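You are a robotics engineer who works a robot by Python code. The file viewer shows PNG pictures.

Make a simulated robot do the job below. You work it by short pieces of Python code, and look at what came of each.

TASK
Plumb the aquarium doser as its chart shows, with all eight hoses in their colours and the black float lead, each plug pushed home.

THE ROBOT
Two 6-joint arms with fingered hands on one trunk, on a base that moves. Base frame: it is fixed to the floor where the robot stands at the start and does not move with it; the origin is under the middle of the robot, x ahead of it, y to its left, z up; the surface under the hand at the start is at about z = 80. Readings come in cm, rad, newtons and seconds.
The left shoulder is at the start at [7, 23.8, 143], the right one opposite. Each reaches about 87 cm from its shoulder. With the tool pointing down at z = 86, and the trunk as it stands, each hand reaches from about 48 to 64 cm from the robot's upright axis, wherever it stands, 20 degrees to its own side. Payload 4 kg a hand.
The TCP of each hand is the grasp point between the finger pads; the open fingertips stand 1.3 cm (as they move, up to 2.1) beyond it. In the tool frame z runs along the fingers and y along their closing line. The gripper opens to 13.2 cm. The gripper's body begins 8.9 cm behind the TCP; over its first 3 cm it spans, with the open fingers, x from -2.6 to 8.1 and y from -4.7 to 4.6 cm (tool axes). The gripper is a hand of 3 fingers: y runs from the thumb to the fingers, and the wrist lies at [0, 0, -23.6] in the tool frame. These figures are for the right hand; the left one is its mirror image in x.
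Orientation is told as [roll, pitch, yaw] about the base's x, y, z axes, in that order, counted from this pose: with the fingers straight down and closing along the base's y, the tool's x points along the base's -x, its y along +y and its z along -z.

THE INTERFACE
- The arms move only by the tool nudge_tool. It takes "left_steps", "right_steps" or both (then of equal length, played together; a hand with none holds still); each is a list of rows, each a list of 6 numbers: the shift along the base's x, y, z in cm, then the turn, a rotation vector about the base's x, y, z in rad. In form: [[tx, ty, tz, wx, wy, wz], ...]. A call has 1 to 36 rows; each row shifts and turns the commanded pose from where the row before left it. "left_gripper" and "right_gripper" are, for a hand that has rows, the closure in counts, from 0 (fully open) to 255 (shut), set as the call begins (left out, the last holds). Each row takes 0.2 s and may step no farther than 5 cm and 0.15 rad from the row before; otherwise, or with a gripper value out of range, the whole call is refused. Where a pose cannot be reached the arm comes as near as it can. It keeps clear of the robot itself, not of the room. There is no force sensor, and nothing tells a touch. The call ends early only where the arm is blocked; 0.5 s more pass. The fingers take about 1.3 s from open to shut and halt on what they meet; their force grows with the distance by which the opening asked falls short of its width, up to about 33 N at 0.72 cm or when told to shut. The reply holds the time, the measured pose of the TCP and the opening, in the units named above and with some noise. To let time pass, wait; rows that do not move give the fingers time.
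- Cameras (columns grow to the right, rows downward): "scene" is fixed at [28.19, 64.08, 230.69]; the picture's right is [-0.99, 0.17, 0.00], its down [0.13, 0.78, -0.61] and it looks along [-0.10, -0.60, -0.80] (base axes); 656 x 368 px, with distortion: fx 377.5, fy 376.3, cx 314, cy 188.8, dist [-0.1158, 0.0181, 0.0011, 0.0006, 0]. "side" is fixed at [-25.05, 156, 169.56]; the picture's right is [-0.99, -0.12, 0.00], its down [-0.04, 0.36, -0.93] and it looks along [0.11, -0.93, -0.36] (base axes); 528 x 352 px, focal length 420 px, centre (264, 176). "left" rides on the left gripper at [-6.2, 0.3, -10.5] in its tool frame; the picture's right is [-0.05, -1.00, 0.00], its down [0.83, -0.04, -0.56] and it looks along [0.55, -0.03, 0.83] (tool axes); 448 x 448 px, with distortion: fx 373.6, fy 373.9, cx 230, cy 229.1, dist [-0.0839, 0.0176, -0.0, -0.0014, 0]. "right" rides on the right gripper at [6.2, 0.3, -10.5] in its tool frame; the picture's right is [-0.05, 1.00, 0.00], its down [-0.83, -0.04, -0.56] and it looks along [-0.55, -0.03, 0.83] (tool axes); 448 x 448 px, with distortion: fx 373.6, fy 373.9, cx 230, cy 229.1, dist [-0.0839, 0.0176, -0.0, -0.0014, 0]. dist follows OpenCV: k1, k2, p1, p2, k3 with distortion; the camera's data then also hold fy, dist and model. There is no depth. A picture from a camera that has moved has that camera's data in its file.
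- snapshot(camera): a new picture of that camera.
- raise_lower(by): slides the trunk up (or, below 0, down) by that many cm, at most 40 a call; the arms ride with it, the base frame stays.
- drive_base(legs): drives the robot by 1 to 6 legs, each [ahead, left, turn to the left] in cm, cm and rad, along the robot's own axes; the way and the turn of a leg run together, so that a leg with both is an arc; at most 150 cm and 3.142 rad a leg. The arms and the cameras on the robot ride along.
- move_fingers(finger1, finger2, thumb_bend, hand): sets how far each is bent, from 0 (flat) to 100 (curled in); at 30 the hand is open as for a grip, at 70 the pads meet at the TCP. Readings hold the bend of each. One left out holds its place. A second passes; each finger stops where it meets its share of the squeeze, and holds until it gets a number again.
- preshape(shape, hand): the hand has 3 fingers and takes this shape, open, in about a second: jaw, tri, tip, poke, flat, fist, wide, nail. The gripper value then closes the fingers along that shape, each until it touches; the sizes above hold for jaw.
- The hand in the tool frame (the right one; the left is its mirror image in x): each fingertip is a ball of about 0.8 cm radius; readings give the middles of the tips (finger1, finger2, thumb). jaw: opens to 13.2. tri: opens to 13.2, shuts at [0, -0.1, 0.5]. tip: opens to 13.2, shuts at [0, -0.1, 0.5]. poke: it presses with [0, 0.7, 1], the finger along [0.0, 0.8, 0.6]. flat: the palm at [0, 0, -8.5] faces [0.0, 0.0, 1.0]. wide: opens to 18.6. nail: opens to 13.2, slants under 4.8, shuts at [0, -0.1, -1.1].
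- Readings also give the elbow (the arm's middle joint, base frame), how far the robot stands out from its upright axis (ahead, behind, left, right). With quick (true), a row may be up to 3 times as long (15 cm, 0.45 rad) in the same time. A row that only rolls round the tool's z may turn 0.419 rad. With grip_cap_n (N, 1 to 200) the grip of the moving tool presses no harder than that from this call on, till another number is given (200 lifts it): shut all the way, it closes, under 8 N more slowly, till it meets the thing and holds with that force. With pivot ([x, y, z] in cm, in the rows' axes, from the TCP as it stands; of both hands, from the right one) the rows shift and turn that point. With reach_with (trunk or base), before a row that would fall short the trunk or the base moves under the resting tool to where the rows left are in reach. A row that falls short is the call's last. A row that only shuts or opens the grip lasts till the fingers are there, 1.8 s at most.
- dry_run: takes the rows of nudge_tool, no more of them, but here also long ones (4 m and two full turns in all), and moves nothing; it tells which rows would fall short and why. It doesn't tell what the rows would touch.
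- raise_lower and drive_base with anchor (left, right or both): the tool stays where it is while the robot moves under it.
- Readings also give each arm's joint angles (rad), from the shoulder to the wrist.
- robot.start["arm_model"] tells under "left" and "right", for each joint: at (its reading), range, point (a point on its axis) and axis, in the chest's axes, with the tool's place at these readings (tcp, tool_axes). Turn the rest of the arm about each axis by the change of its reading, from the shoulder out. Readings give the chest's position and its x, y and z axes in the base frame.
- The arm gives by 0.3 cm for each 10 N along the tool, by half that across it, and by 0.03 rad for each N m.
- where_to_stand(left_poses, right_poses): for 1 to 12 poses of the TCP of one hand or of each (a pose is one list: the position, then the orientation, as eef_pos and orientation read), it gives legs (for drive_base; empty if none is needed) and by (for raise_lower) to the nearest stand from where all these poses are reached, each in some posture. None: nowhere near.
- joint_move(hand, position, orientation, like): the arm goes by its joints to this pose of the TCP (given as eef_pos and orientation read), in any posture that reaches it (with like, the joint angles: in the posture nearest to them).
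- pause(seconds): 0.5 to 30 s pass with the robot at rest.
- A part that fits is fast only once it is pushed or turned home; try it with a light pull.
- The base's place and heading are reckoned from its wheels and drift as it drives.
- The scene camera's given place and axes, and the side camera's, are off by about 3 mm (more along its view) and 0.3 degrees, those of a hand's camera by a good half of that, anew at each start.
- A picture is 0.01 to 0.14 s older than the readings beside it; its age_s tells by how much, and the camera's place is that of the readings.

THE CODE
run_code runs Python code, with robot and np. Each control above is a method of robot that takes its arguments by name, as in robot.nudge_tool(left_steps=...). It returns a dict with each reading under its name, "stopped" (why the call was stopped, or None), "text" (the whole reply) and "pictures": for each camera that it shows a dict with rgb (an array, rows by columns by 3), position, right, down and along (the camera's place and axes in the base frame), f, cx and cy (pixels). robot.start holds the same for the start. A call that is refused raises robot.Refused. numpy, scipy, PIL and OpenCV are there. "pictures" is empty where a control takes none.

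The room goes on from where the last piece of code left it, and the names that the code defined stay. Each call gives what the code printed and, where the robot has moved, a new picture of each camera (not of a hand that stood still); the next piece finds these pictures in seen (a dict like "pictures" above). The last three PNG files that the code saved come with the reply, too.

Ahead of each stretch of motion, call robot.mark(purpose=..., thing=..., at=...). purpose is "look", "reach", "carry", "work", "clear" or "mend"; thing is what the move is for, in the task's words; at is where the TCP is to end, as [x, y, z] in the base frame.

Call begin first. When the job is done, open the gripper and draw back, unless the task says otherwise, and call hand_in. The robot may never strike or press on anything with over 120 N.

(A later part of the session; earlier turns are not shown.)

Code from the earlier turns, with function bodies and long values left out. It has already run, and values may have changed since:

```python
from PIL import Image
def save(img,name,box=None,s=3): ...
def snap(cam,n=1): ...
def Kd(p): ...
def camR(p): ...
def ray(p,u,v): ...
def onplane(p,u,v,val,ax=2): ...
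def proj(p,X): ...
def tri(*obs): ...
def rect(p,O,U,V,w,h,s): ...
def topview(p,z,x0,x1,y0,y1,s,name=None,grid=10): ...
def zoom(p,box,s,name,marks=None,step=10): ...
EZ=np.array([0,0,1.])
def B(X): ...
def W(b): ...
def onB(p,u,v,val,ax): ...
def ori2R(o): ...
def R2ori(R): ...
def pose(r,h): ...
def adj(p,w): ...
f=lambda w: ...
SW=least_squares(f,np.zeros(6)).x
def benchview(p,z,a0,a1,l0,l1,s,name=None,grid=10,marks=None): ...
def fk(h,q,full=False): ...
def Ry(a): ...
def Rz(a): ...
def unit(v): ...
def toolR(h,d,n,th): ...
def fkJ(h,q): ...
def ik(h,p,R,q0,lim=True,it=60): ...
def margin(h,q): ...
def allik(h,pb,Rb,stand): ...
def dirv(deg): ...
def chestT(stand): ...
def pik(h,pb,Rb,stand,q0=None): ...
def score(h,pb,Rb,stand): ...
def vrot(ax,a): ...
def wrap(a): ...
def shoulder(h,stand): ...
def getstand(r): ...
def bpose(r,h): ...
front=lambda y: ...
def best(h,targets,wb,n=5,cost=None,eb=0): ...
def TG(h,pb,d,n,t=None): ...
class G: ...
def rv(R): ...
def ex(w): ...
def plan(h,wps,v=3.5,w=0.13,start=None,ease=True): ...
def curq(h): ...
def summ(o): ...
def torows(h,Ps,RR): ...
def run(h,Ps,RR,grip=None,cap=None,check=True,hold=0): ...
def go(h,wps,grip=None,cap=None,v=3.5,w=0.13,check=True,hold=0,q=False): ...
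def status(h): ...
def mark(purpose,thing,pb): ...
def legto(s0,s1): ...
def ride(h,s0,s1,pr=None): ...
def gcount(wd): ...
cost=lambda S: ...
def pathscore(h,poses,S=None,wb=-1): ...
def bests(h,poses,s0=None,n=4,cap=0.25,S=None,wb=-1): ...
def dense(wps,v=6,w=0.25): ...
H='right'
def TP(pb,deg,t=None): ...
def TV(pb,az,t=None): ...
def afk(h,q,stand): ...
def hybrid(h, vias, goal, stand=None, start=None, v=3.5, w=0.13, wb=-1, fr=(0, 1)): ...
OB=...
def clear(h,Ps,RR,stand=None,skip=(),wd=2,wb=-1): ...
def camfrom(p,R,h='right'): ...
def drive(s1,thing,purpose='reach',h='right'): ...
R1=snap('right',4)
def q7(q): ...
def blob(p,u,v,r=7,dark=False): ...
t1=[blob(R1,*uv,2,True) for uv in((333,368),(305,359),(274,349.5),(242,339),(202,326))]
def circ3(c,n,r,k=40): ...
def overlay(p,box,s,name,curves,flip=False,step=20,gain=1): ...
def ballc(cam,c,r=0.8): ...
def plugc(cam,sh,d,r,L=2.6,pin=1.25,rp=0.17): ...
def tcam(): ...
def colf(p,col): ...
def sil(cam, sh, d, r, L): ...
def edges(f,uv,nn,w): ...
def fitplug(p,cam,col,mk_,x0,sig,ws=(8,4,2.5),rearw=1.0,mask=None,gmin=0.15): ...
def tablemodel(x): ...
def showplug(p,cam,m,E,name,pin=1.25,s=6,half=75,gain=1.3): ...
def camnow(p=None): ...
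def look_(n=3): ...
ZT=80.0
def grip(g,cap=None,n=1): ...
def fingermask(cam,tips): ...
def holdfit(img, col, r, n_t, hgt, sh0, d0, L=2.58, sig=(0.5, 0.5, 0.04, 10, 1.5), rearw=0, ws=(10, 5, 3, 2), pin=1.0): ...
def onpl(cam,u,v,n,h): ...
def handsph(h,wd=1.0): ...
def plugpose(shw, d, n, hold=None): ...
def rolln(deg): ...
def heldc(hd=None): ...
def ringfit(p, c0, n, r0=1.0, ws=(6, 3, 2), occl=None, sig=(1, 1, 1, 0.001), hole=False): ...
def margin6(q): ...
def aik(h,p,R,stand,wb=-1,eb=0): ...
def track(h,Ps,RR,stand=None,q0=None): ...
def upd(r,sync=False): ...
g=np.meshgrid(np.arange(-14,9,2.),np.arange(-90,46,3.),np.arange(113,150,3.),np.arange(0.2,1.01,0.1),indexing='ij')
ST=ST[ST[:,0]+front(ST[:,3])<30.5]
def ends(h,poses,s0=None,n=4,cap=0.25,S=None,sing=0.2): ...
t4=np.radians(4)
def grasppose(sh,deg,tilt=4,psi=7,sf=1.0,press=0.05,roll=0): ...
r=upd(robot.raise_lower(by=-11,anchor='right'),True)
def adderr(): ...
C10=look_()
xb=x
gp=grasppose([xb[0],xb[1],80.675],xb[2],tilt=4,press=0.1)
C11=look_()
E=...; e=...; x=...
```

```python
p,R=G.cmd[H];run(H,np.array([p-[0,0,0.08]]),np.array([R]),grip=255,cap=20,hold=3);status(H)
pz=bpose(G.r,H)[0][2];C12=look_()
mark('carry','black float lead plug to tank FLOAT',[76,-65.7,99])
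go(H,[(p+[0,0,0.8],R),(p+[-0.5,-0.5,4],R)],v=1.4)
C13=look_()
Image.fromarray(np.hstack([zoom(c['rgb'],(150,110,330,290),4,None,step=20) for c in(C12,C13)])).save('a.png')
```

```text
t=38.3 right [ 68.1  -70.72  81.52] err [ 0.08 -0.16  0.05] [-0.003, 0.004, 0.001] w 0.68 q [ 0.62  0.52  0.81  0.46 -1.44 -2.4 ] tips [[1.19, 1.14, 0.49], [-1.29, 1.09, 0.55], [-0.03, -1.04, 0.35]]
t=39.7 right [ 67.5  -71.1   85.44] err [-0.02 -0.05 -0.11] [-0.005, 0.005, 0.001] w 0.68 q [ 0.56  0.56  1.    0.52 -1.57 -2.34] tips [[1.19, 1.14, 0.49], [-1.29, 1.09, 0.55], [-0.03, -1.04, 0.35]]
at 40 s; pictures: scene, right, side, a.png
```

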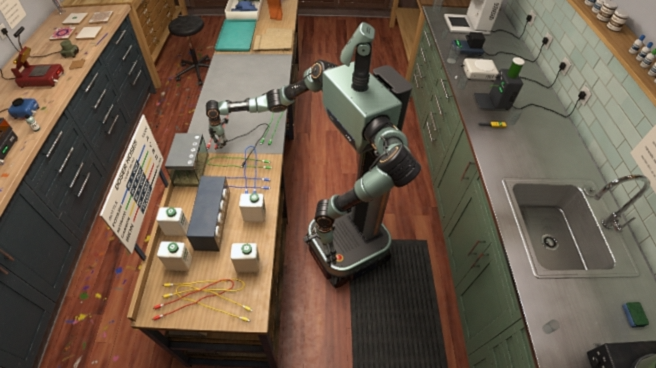

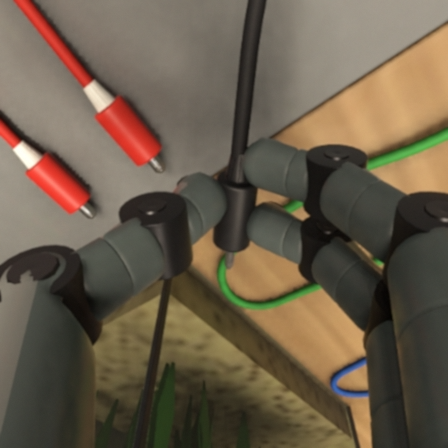

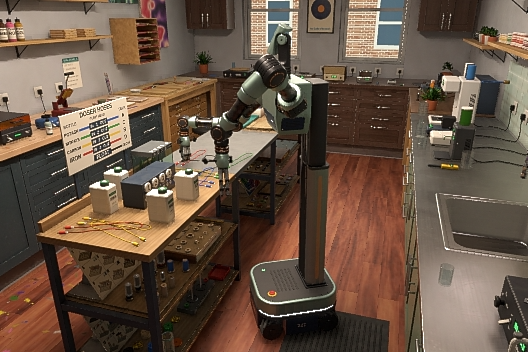

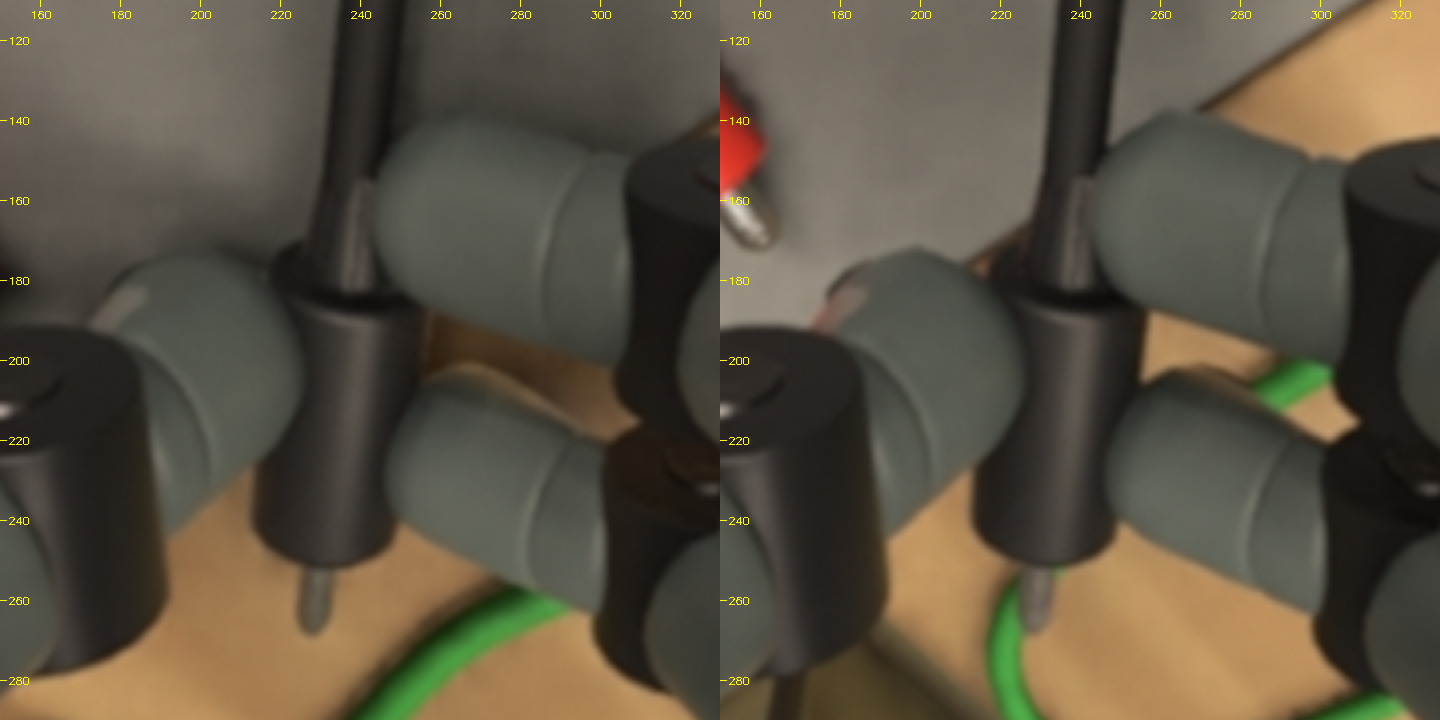

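```python
def sethold(img,col,gp,pz,deg,pin,shw=None,name='a.png',rearw=0):
    Rp=gp[1];n_t=Rp.T@EZ;hgt=ZT+0.675-pz
    sh0=Rp.T@(np.array(shw)-(gp[0]+G.off));d0=Rp.T@dirv(deg)
    m,im=holdfit(img,col,0.678,n_t,hgt,sh0,d0,L=2.64,sig=(0.3,0.3,0.03,8,1.0),ws=(8,4,2.5,2),pin=pin,rearw=rearw)
    G.hold=dict(sh=m[0],d=m[1],n=unit(n_t-m[1]*(n_t@m[1])),r=0.678,pin=pin,col=col,L=2.64)
    print('tips s',[round(float((m[0]-np.array(t))@m[1]),2) for t in G.r['right_fingertips']],'above',[round(float((np.array(t)-m[0])@G.hold['n']),2) for t in G.r['right_fingertips']],'yaw %.1f'%np.degrees(np.arcsin(-m[1][1])))
    if name: Image.fromarray(im).save(name)
    return im
adderr()
sethold(C13,'black',gp,81.50,xb[2],1.38,[xb[0],xb[1],80.675])
def lift(by):
    s0=getstand(G.r);r=robot.raise_lower(by=by);upd(r)
    for h in('left','right'): G.cmd[h]=(G.cmd[h][0]+[0,0,by],G.cmd[h][1])
    status(H);print(getstand(r))
lift(11)
def scene(n=6): return adj(snap('scene',n),SW)
S_=scene();benchview(S_,80.5,30,90,-115,-25,13,'b.png')
D_=snap('side',6);zoom(D_,(150,110,260,200),10,'c.png')
```

```text
hold [-0.05  0.03 -0.   -0.84 -0.19] rms 0.21 n 21 sh [-1.94 -0.19  0.97] d [-0.99 -0.14  0.07]
tips s [3.31, 0.84, 1.81] above [0.25, 0.37, 0.48] yaw 7.8
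t=41.6 right [ 67.64 -71.08  96.49] err [ 0.13 -0.02 -0.06] [-0.003, 0.007, 0.001] w 0.66 q [ 0.55  0.57  1.01  0.52 -1.58 -2.33] tips [[1.19, 1.14, 0.49], [-1.29, 1.09, 0.55], [-0.03, -1.04, 0.35]]
[ -6.29 -52.6  142.98   0.5 ]
at 42 s; pictures: scene, right, left, side, a.png, b.png, c.png
```

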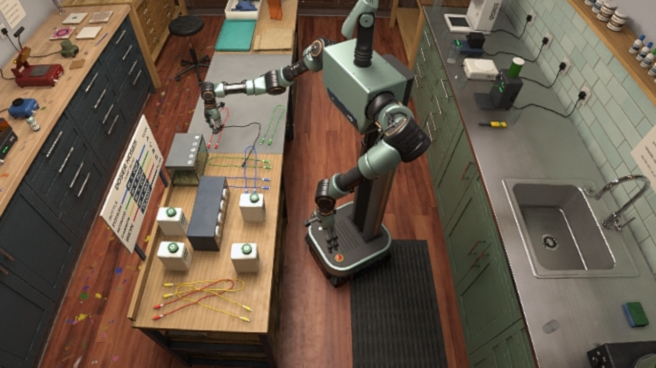

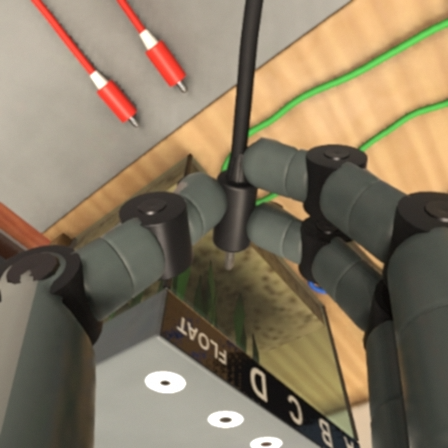

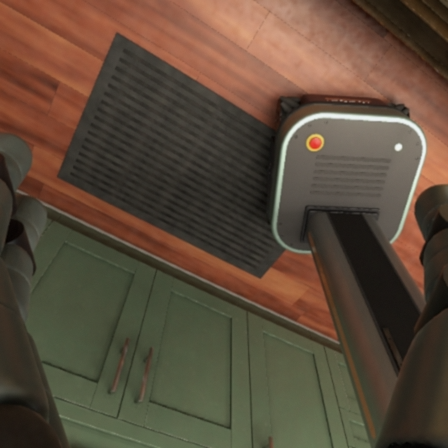

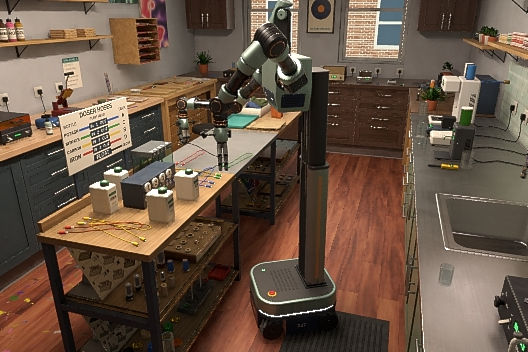

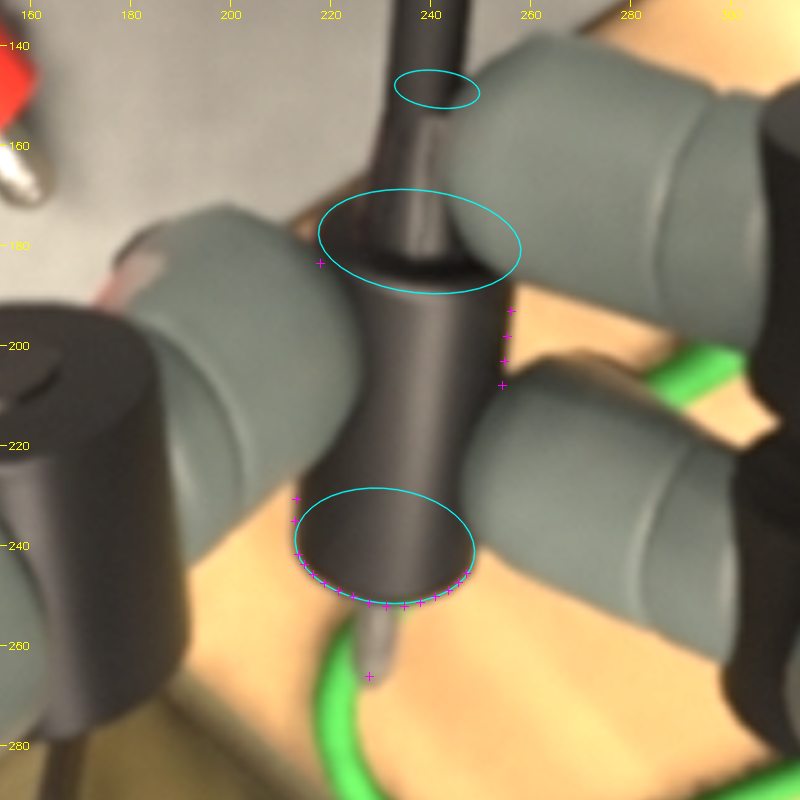

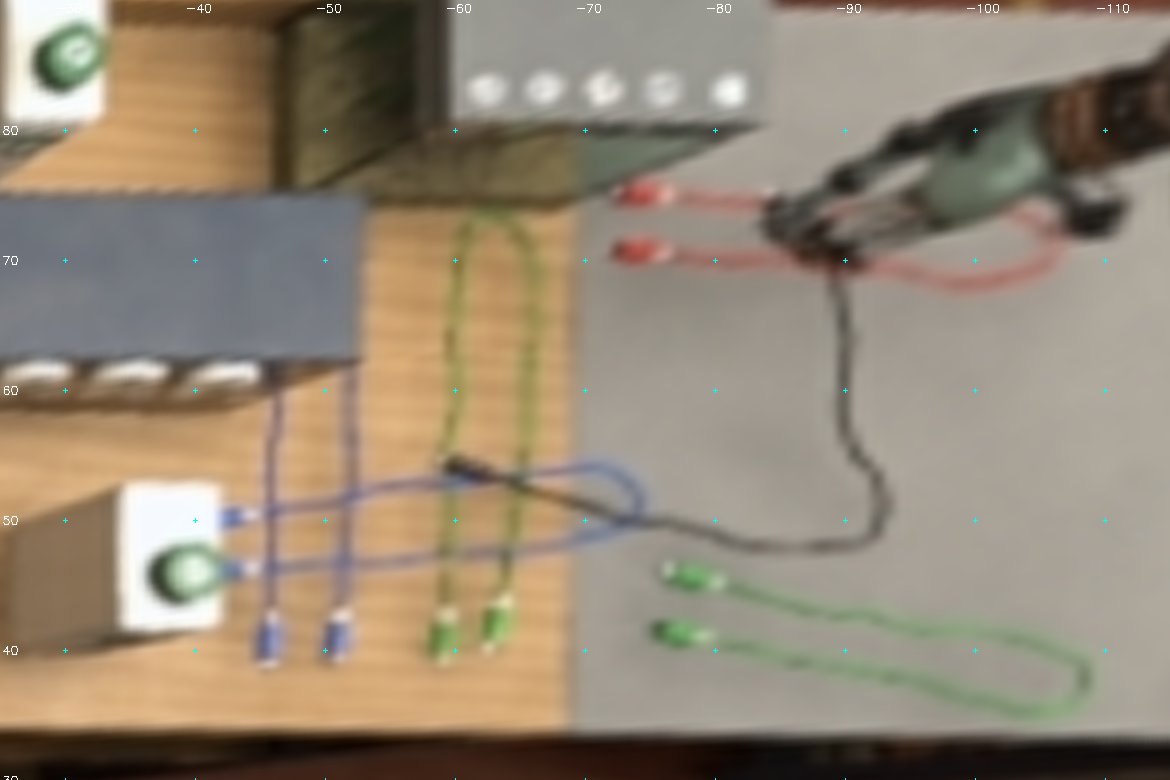

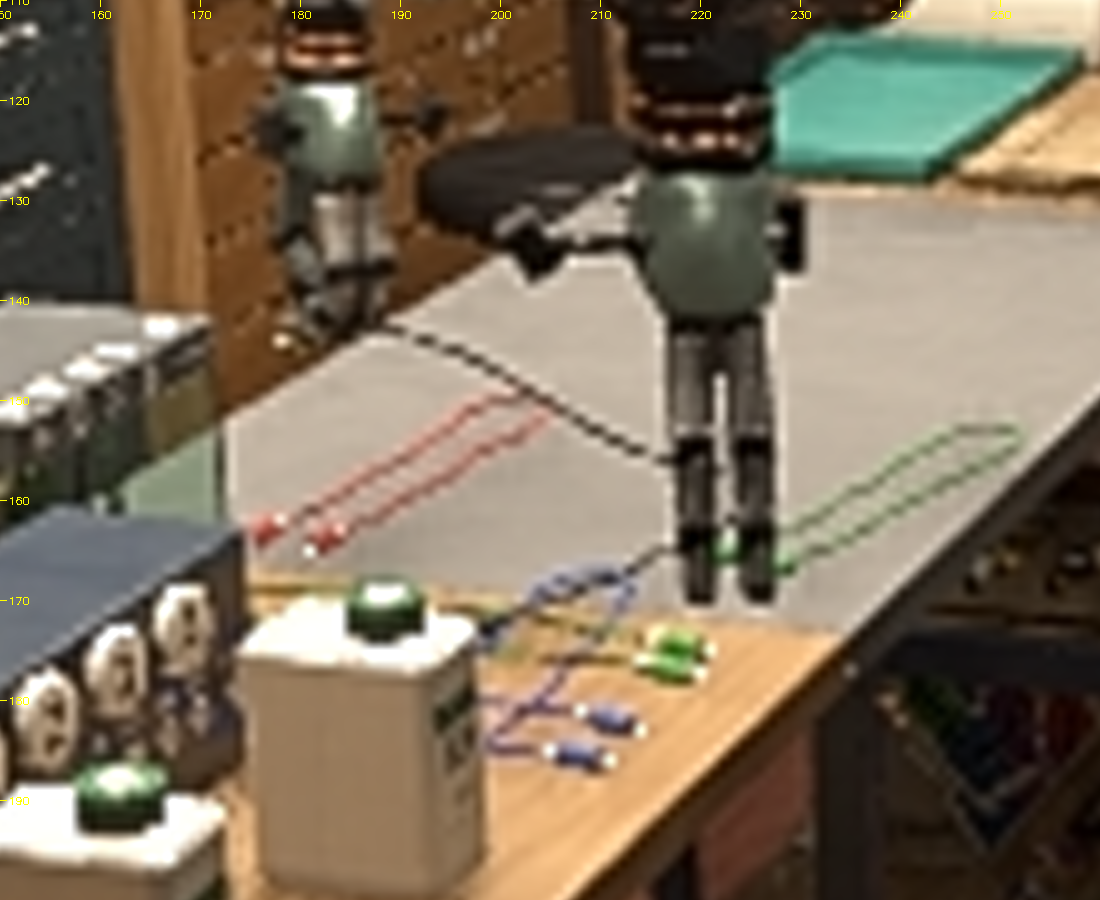

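```python
adderr();C14=look_()
for uv in((165.5,382.5),(225.5,419.5)):
    for z in(96.0,96.5):
        c0=onB(C14,*uv,z,2);x,E,e=ringfit(C14,c0,EZ,1.0,sig=(1,1,0.001,0.2));print(x,e)
f1=blob(C14,165.5,382.5,2,True);X,e=tri((C14,*f1),(R1,*t1[4]));print(B(X),e)
for uv in t1:
    c0=onB(R1,*uv,96.3,2);print('R1',ringfit(R1,c0,EZ,1.0,sig=(1,1,0.001,0.2),ws=(2,1.5))[0])
sock=np.array([76.2,-65.4,96.3])
for az in(170,180,190):
    pre=plugpose(sock+EZ*(1.38+2.5),-EZ,dirv(az));fin=plugpose(sock,-EZ,dirv(az))
    Ps,RR=hybrid(H,[[68,-71,103]],pre);print(az,summ(track(H,Ps,RR)),clear(H,Ps,RR,wd=1),aik(H,*fin,getstand(G.r))[:2],clear(H,[fin[0]],[fin[1]],wd=1))
    print(np.array([r_@G.hold['d'] for r_ in RR])[::3])
```

```text
[ 77.4  -64.09  96.     1.12] 0.16155578709767293
[ 76.74 -64.69  96.5    1.06] 0.1616456181889525
[ 77.47 -58.73  96.     1.12] 0.17931693053950218
[ 76.81 -59.59  96.5    1.07] 0.17953951589771658
[ 75.97 -65.23  96.92] [0.14, 0.14]
R1 [ 76.58 -47.73  96.3    1.04]
R1 [ 76.53 -51.89  96.3    1.04]
R1 [ 76.5  -56.01  96.3    1.04]
R1 [ 76.47 -60.15  96.3    1.04]
R1 [ 76.43 -65.    96.3    1.03]
170 rows 21 minmargin -0.05@20 maxstep 0.14 endq [ 0.17  0.25  1.22 -1.46 -0.6  -3.05] elbowz 112 {} (array([ 0.22,  0.23,  1.03, -1.7 , -0.6 , -2.8 ]), np.float64(0.19900390942306112)) {'tank': (0.3, 0, 1)}
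[[ 0.64  0.77  0.  ]
 [ 0.44  0.9  -0.02]
 [ 0.26  0.96 -0.13]
 [ 0.15  0.92 -0.35]
 [ 0.1   0.77 -0.63]
 [ 0.05  0.51 -0.86]
 [ 0.01  0.17 -0.98]]
180 rows 22 minmargin 0.06@21 maxstep 0.13 endq [ 0.1   0.34  1.27 -1.5  -0.42 -2.94] elbowz 113 {} (array([ 0.15,  0.31,  1.08, -1.84, -0.43, -2.62]), np.float64(0.3865835006005165)) {'tank': (0.3, 0, 1)}
[[ 0.64  0.77  0.  ]
 [ 0.45  0.89 -0.  ]
 [ 0.27  0.96 -0.1 ]
 [ 0.15  0.94 -0.3 ]
 [ 0.08  0.82 -0.56]
 [ 0.03  0.59 -0.8 ]
 [ 0.    0.28 -0.96]
 [ 0.   -0.   -1.  ]]
190 rows 23 minmargin 0.43@22 maxstep 0.15 endq [ 0.06  0.44  1.27 -1.79 -0.26 -2.58] elbowz 113 {} (array([ 0.12,  0.39,  1.08, -2.26, -0.32, -2.15]), np.float64(0.4390972697147536)) {'tank': (0.3, 0, 1)}
[[ 0.64  0.77  0.  ]
 [ 0.47  0.88  0.01]
 [ 0.32  0.94 -0.07]
 [ 0.22  0.95 -0.23]
 [ 0.15  0.86 -0.49]
 [ 0.07  0.67 -0.74]
 [ 0.02  0.39 -0.92]
 [-0.    0.05 -1.  ]]
at 42 s; pictures: none, as the robot has not moved
```

```python
OB['tank']=([73.3,-68.6,80],[88,-45.5,97])
sock=np.array([75.9,-65.3,97.0]);az=187
pre=plugpose(sock+EZ*(1.38+3.0),-EZ,dirv(az))
Ps,RR=hybrid(H,[[68.5,-71,103]],pre);print(summ(track(H,Ps,RR)),clear(H,Ps,RR,wd=1))
run(H,Ps,RR);status(H);adderr()
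C15=look_()
overlay(C15,(130,110,350,360),4.5,'a.png',heldc()+[proj(C15,circ3(W(sock),EZ,1.0)),proj(C15,W(sock))],gain=1.2)
S_=scene();benchview(S_,80.5,30,90,-115,-25,13,'b.png')
D_=snap('side',6);zoom(D_,(140,100,260,200),10,'c.png')
```

```text
rows 23 minmargin 0.13@22 maxstep 0.13 endq [ 0.04  0.42  1.34 -1.51 -0.31 -2.88] elbowz 113 {}
t=46.7 right [ 75.02 -65.35 103.42] err [-0.   -0.1  -0.05] [-0.002, -0.005, 0.005] w 0.0 q [ 0.08  0.4   1.3  -1.53 -0.3  -2.89] tips [[1.18, 0.3, 0.39], [-1.15, 0.21, 0.42], [0.01, -0.09, 0.23]]
at 49 s; pictures: scene, right, side, a.png, b.png, c.png
```

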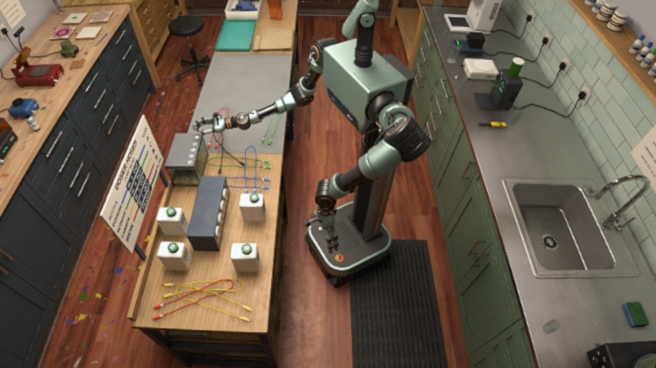

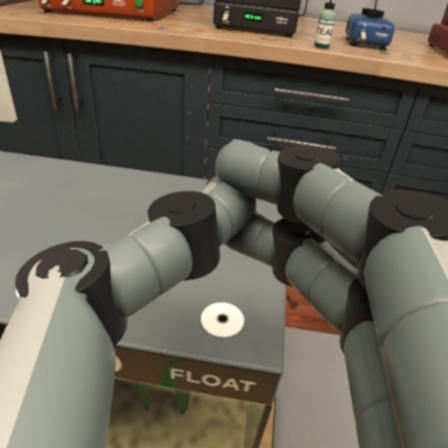

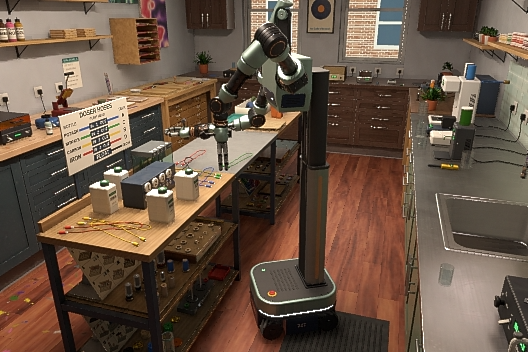

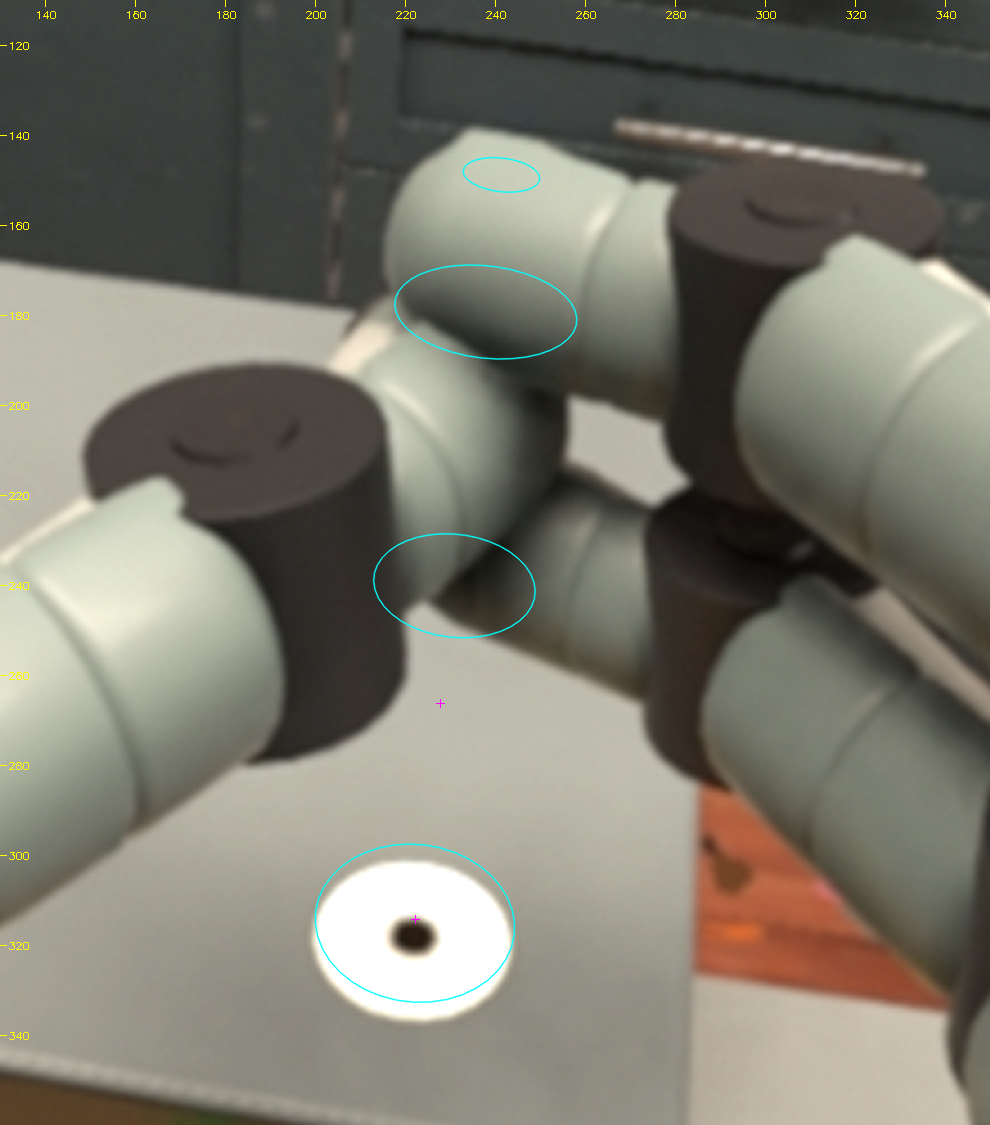

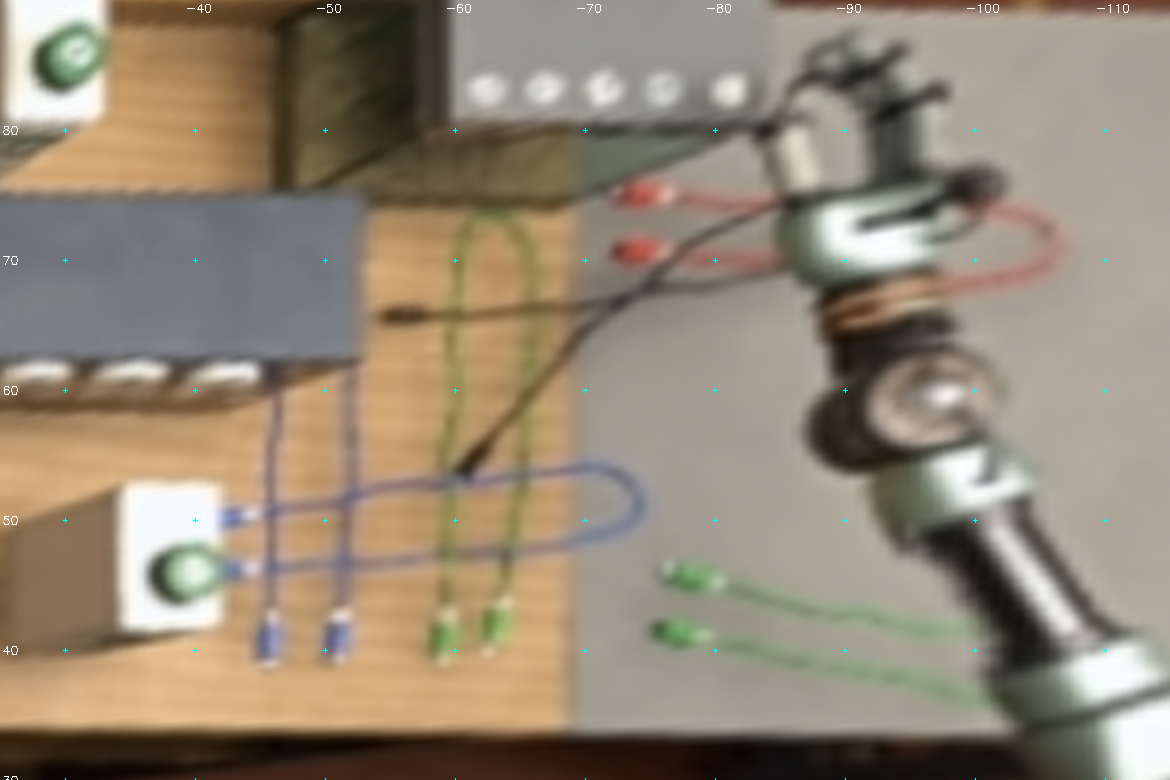

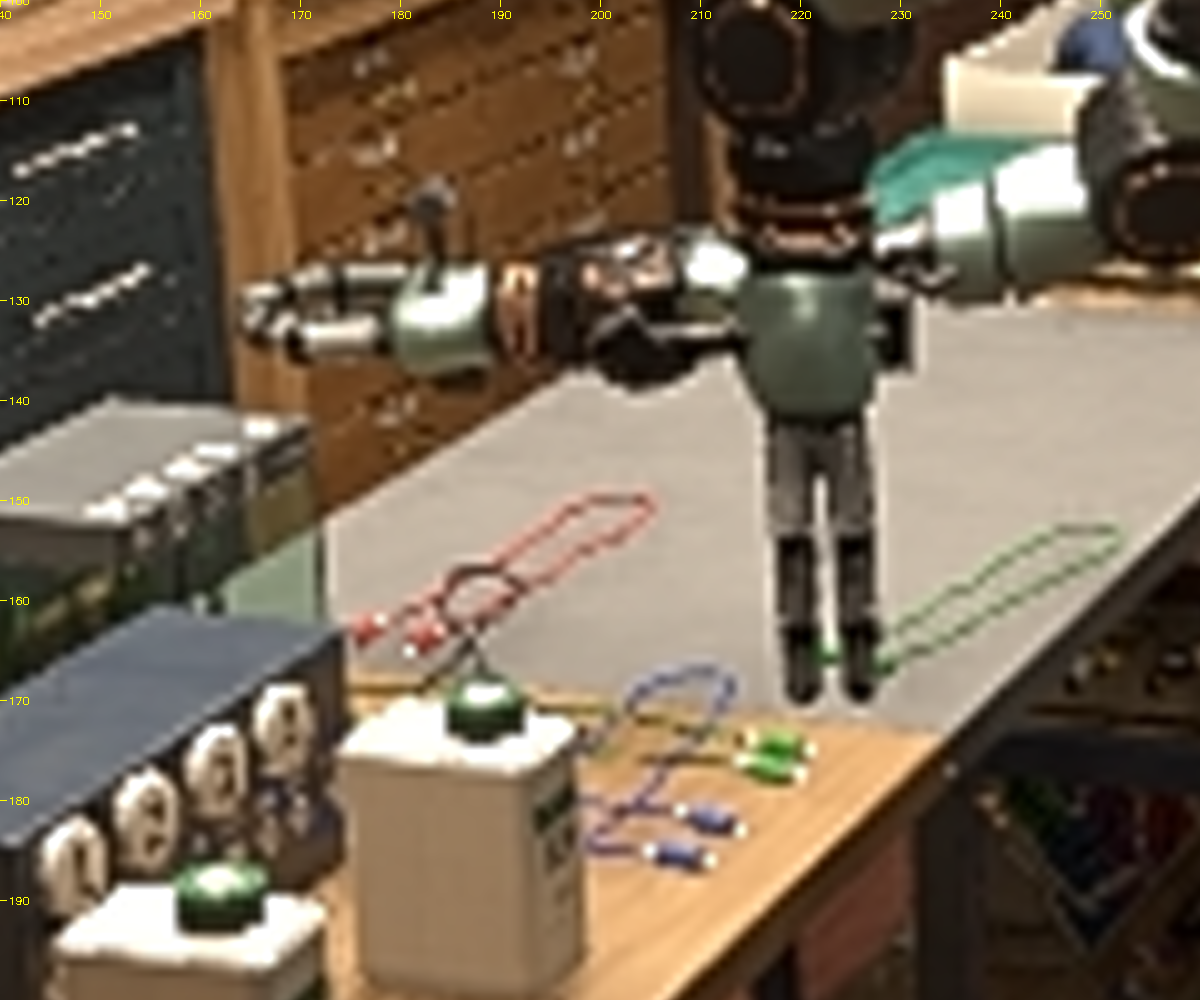

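```python
for z in(96.8,97.0,97.2):
    c0=onB(C15,222,318,z,2);x,E,e=ringfit(C15,c0,EZ,1.0,sig=(1,1,0.001,0.2));print(x,e)
f2=blob(C15,222,318,4,True);X,e=tri((C14,*f1),(C15,*f2));print(B(X),e);X,e=tri((R1,*t1[4]),(C15,*f2));print(B(X),e)
sh=np.array([65.8,-55.2,80.675]);deg=90;d=dirv(deg)
goal=TP(sh-d*2.3+[-0.3,0,14],deg+5,np.radians(3))
Ps,RR=hybrid(H,[[68,-62,102]],goal);print(summ(track(H,Ps,RR)),clear(H,Ps,RR,wd=5))
s=getstand(G.r);s[2]-=10;print(aik(H,goal[0]-[0,0,14.5],goal[1],s))
for dg in(85,80):print(aik(H,*TP(sh-d*2.3,dg,0.05),s)[:2])
```

```text
[ 75.83 -65.3   96.8    0.99] 0.04319391049106613
[ 75.67 -65.31  97.     0.98] 0.04321809610192256
[ 75.51 -65.32  97.2    0.96] 0.043257286836683784
[ 75.8  -65.36  97.06] [0.14, 0.14]
[ 75.61 -65.31  97.07] [0.01, 0.01]
rows 20 minmargin 0.11@19 maxstep 0.16 endq [ 0.61  0.32  1.01  0.31 -1.62 -2.89] elbowz 111 {'tank': (1.7, 19, 17)}
(array([ 0.65,  0.29,  0.82,  0.29, -1.46, -2.93]), np.float64(0.0685325025972916), array([ 35.69, -67.28, 109.78]), array([ 65.61, -58.73, 103.78]))
(array([ 0.65,  0.29,  0.84,  0.28, -1.47, -2.76]), np.float64(0.19642774609850167))
(array([ 0.64,  0.29,  0.84,  0.28, -1.47, -2.67]), np.float64(0.20483582877151163))
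at 49 s; pictures: none, as the robot has not moved
```

```python
mark('mend','black float lead plug',sh-d*2.3)
upd(robot.preshape(shape='nail',hand='right'))
goal=TP(sh-d*2.5+[-0.5,0,13],deg+3,np.radians(3))
Ps,RR=hybrid(H,[[67,-62,102]],goal);print(summ(track(H,Ps,RR)),clear(H,Ps,RR,wd=3))
run(H,Ps,RR,grip=gcount(2.4),cap=200);status(H);adderr()
lift(-10);adderr()
C16=look_();zoom(C16,(0,0,448,448),2.2,'a.png',step=20)
def findplug(C,col,sh,deg,name='b.png',pin=0.9,z=None,ws=(10,5,2.5),sig=(1,1,10,0.1,0.001,0.001)):
    x,E,e=fitplug(C,C,col,tablemodel,[sh[0],sh[1],deg,0.678,2.64,z or ZT+0.675],sig,ws=ws,rearw=0,mask=fingermask(tcam(),G.r['right_fingertips']));print('plug',x,'rms %.2f'%e,len(E))
    showplug(C,C,tablemodel(x),E,name,pin=pin,half=90,s=5);return x
xb=findplug(C16,'black',sh,deg,pin=1.38,ws=(16,8,4,2.5))
```

```text
rows 20 minmargin 0.12@0 maxstep 0.17 endq [ 0.6   0.32  1.    0.31 -1.59 -2.86] elbowz 111 {'tank': (2.0, 19, 18)}
t=54.1 right [ 65.43 -57.74  93.47] err [ 0.13 -0.04 -0.2 ] [0.002, 0.005, 0.001] w 2.29 q [ 0.66  0.29  0.91  0.28 -1.57 -2.87] tips [[1.2, 1.98, -1.06], [-1.17, 1.99, -1.07], [0.03, -2.08, -1.1]]
t=55.8 right [ 65.35 -57.77  83.62] err [ 0.05 -0.07 -0.05] [0.001, 0.003, -0.001] w 2.29 q [ 0.66  0.29  0.91  0.28 -1.57 -2.87] tips [[1.2, 1.98, -1.06], [-1.17, 1.99, -1.07], [0.03, -2.08, -1.1]]
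[ -6.29 -52.6  132.86   0.5 ]
plug [ 65.7  -55.12  89.53   0.68   2.64  80.68] rms 0.18 38
at 56 s; pictures: scene, right, left, side, a.png, b.png
```

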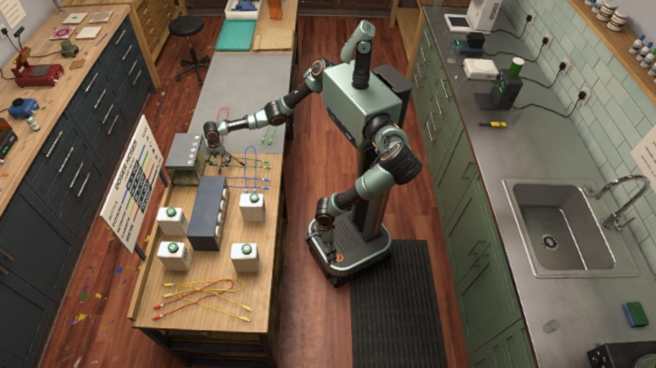

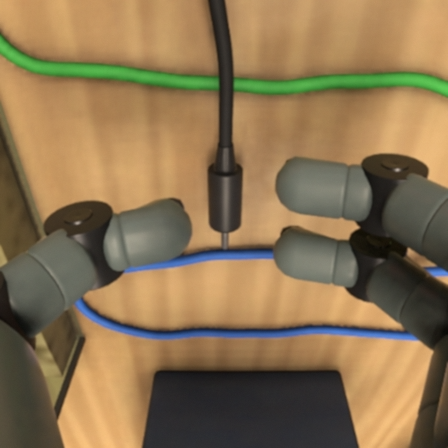

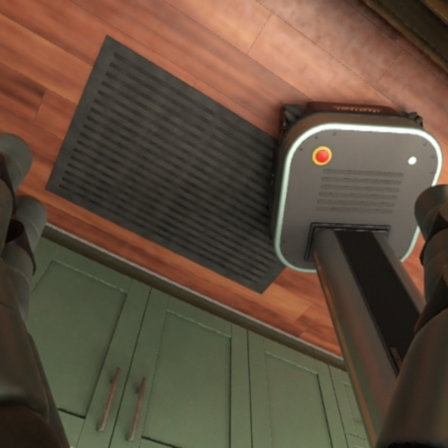

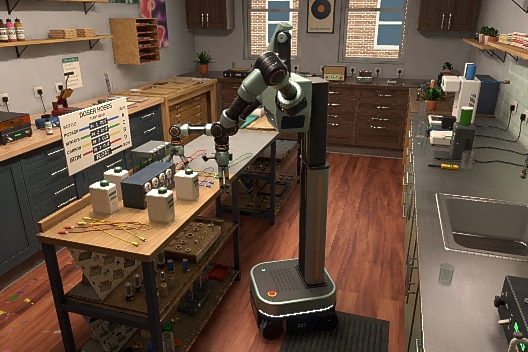

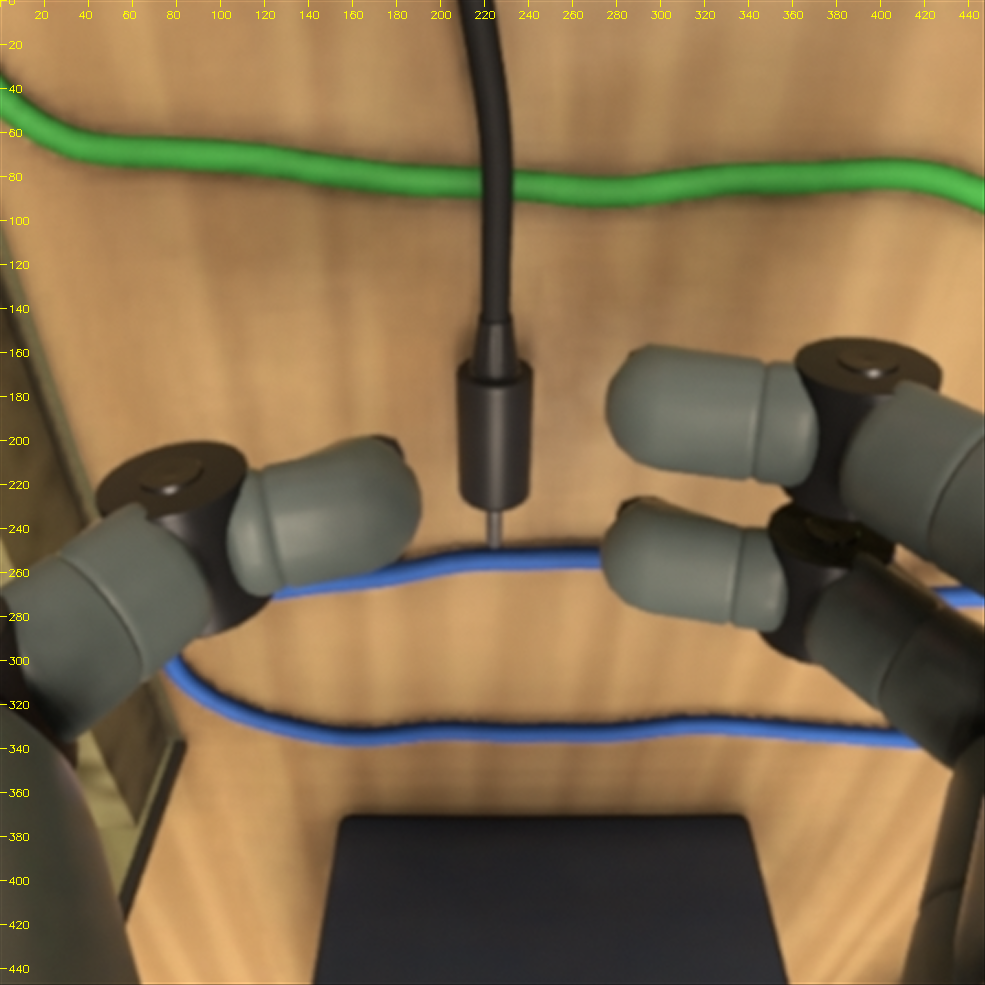

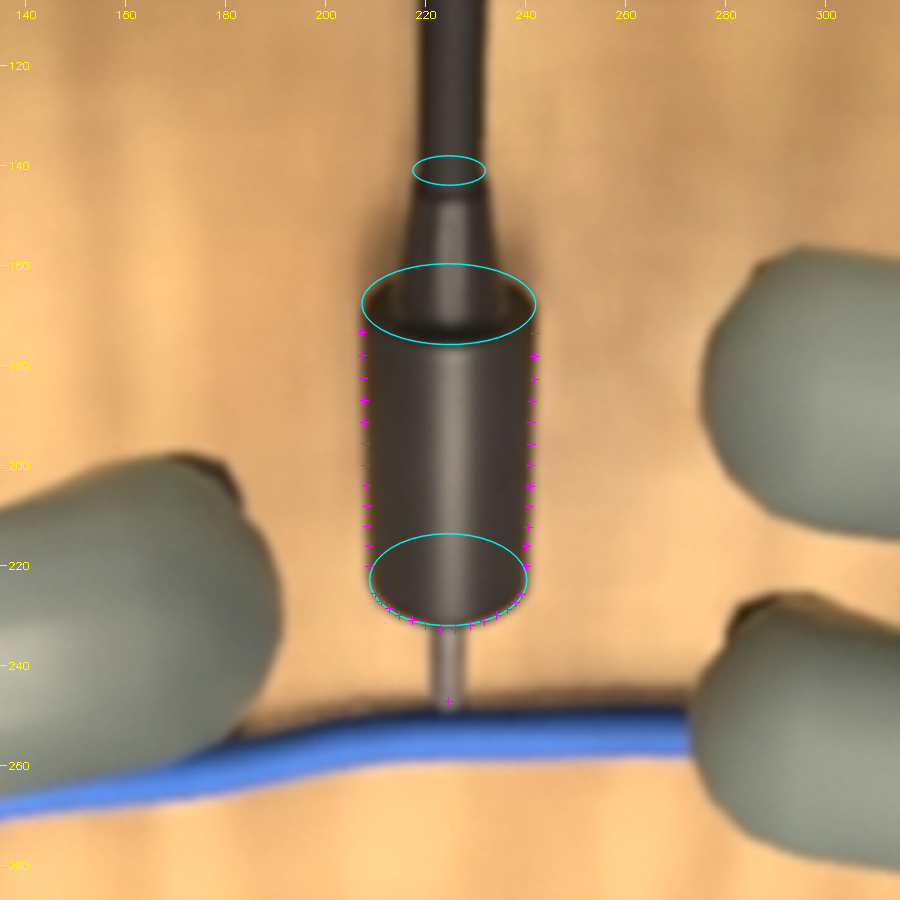

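```python
def grasppose(sh,deg,tilt=4,psi=7,sf=1.0,press=0.05,roll=0,shape='nail'):
    tz,nb=(-1.08,0.87) if shape=='nail' else (0.5,0.97)
    d=dirv(deg);lat=np.cross(EZ,d);t=np.radians(tilt);R=ex(d*np.radians(roll))@toolR(H,dirv(deg+psi),EZ,t)
    f=R@[-1.25,1.15,tz];m=R@[0,0.05,tz];rear=R@[1.2,1.6,tz]
    p=np.array(sh,float)-d*(sf+f@d)-lat*(m@lat);p[2]=ZT+nb+0.5*t-press-rear[2]
    return p-G.off,R
gp=grasppose([xb[0],xb[1],80.675],xb[2],tilt=3,psi=5,sf=0.95,press=0.1);print(gp[0],G.off)
go(H,[(gp[0]+[0,0,0.9],gp[1]),gp],v=1.4)
C17=look_()
grip(255,6);pz=bpose(G.r,H)[0][2];C18=look_()
p,R=G.cmd[H];go(H,[(p+[0,0,1.6],R)],v=0.8);C19=look_()
Image.fromarray(np.hstack([zoom(c['rgb'],(160,130,320,300),3.2,None,step=20) for c in(C17,C18,C19)])).save('a.png')
```

```text
[ 65.68 -57.08  79.89] [ 0.05 -0.07 -0.11]
t=57.0 right [ 65.81 -57.27  79.78] err [ 0.13 -0.19 -0.11] [0.003, 0.005, -0.001] w 2.29 q [ 0.73  0.26  0.68  0.25 -1.41 -2.94] tips [[1.2, 2.01, -1.05], [-1.17, 1.99, -1.07], [0.03, -2.08, -1.1]]
t=58.3 right [ 65.83 -57.26  79.76] err [ 0.15 -0.18 -0.13] [0.003, 0.005, -0.001] w 0.73 q [ 0.73  0.26  0.68  0.25 -1.41 -2.94] tips [[1.23, 1.06, -1.06], [-1.18, 1.11, -1.07], [-0.01, -1.41, -1.2]]
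t=59.0 right [ 65.6  -57.19  81.38] err [-0.08 -0.11 -0.11] [0.002, 0.005, 0.0] w 0.67 q [ 0.7   0.27  0.77  0.25 -1.47 -2.92] tips [[1.19, 0.93, -1.06], [-1.17, 1.12, -0.95], [-0.01, -1.41, -1.2]]
at 59 s; pictures: scene, right, side, a.png
```

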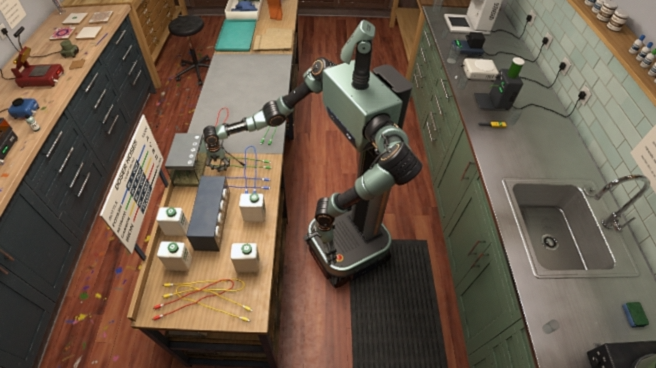

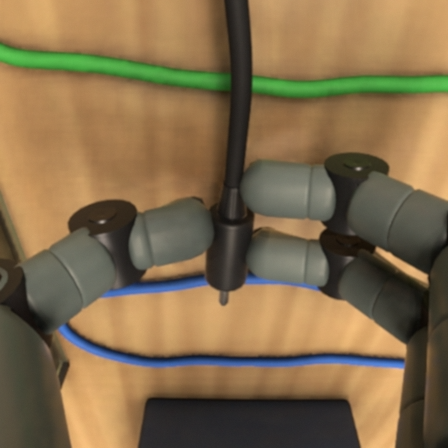

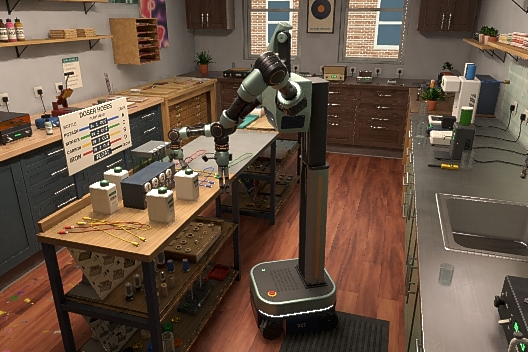

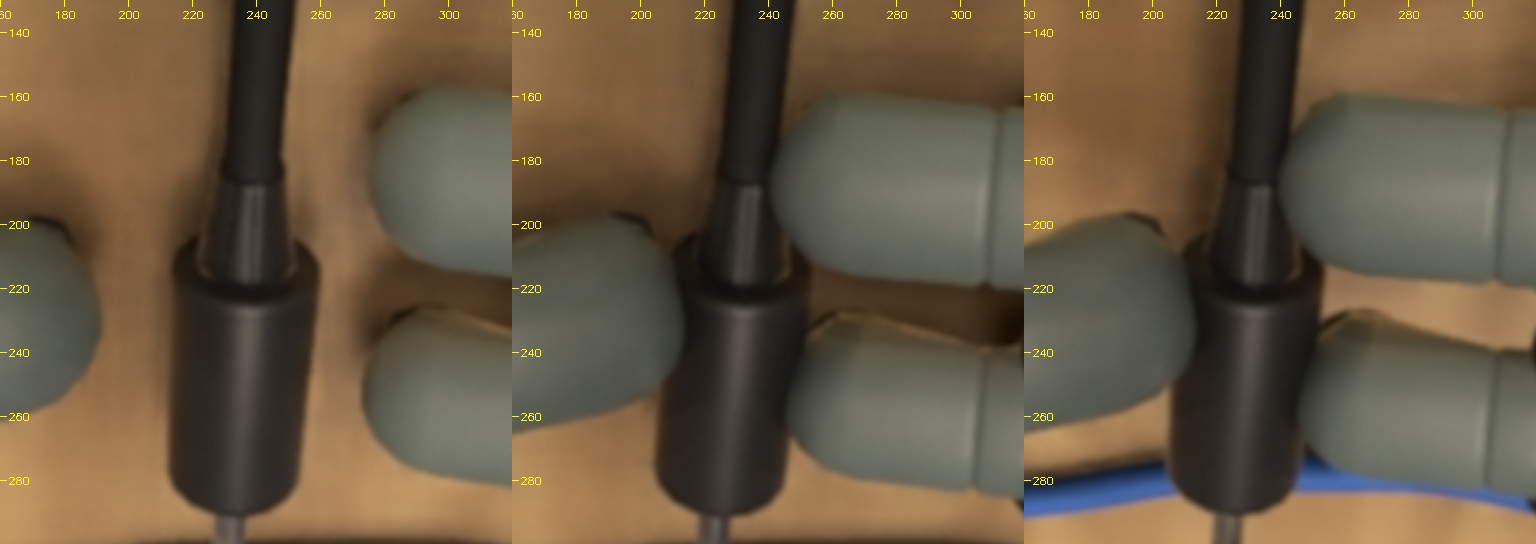

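```python
mark('carry','black float lead plug to tank FLOAT',[75.7,-65.3,99])
p,R=G.cmd[H];go(H,[(p+[0,0,1.6],R)],v=0.8,grip=255,cap=200,hold=1);C20=look_()
lift(10);C21=look_()
Image.fromarray(np.hstack([zoom(c['rgb'],(160,140,320,320),3.2,None,step=20) for c in(C19,C20,C21)])).save('b.png')
def fingermask(cam,tips):
    sl=(2.8,2.8,-3.5) if G.r['right_shape']=='nail' else (1,1,-0.55)
    def m(uv):
        ok=np.ones(len(uv))
        for t,dy in zip(tips,sl):
            for s in np.linspace(0,1.6,5):
                c=np.array(t)+s*unit([0,dy,-1]);u=proj(cam,c);rad=373.6*0.8/((c-cam['position'])@cam['along'])
                ok[np.linalg.norm(uv-u,axis=1)<rad+0.5]=0
        return ok
    return m
sethold(C21,'black',gp,79.77,xb[2],1.38,[xb[0],xb[1],80.675])
S_=scene();benchview(S_,80.5,30,90,-115,-25,13,'c.png')
```

```text
t=59.8 right [ 65.79 -57.15  82.97] err [ 0.11 -0.07 -0.12] [0.003, 0.003, 0.0] w 0.54 q [ 0.7   0.27  0.83  0.26 -1.52 -2.91] tips [[1.13, 0.95, -1.15], [-1.16, 0.92, -1.12], [-0.1, -1.32, -1.3]]
t=61.6 right [ 65.89 -57.03  92.86] err [ 0.21  0.04 -0.23] [0.003, 0.003, 0.0] w 0.51 q [ 0.69  0.27  0.84  0.26 -1.52 -2.91] tips [[1.22, 0.85, -0.99], [-1.16, 0.92, -1.12], [-0.1, -1.32, -1.3]]
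[ -6.29 -52.6  142.89   0.5 ]
hold [ 0.18 -0.17 -0.01 -1.04 -0.68] rms 0.58 n 20 sh [-2.24 -0.31 -0.77] d [-0.99 -0.1   0.06]
tips s [3.57, 1.23, 2.06] above [0.0, 0.28, 0.4] yaw 6.0
at 62 s; pictures: scene, right, left, side, b.png, a.png, c.png
```

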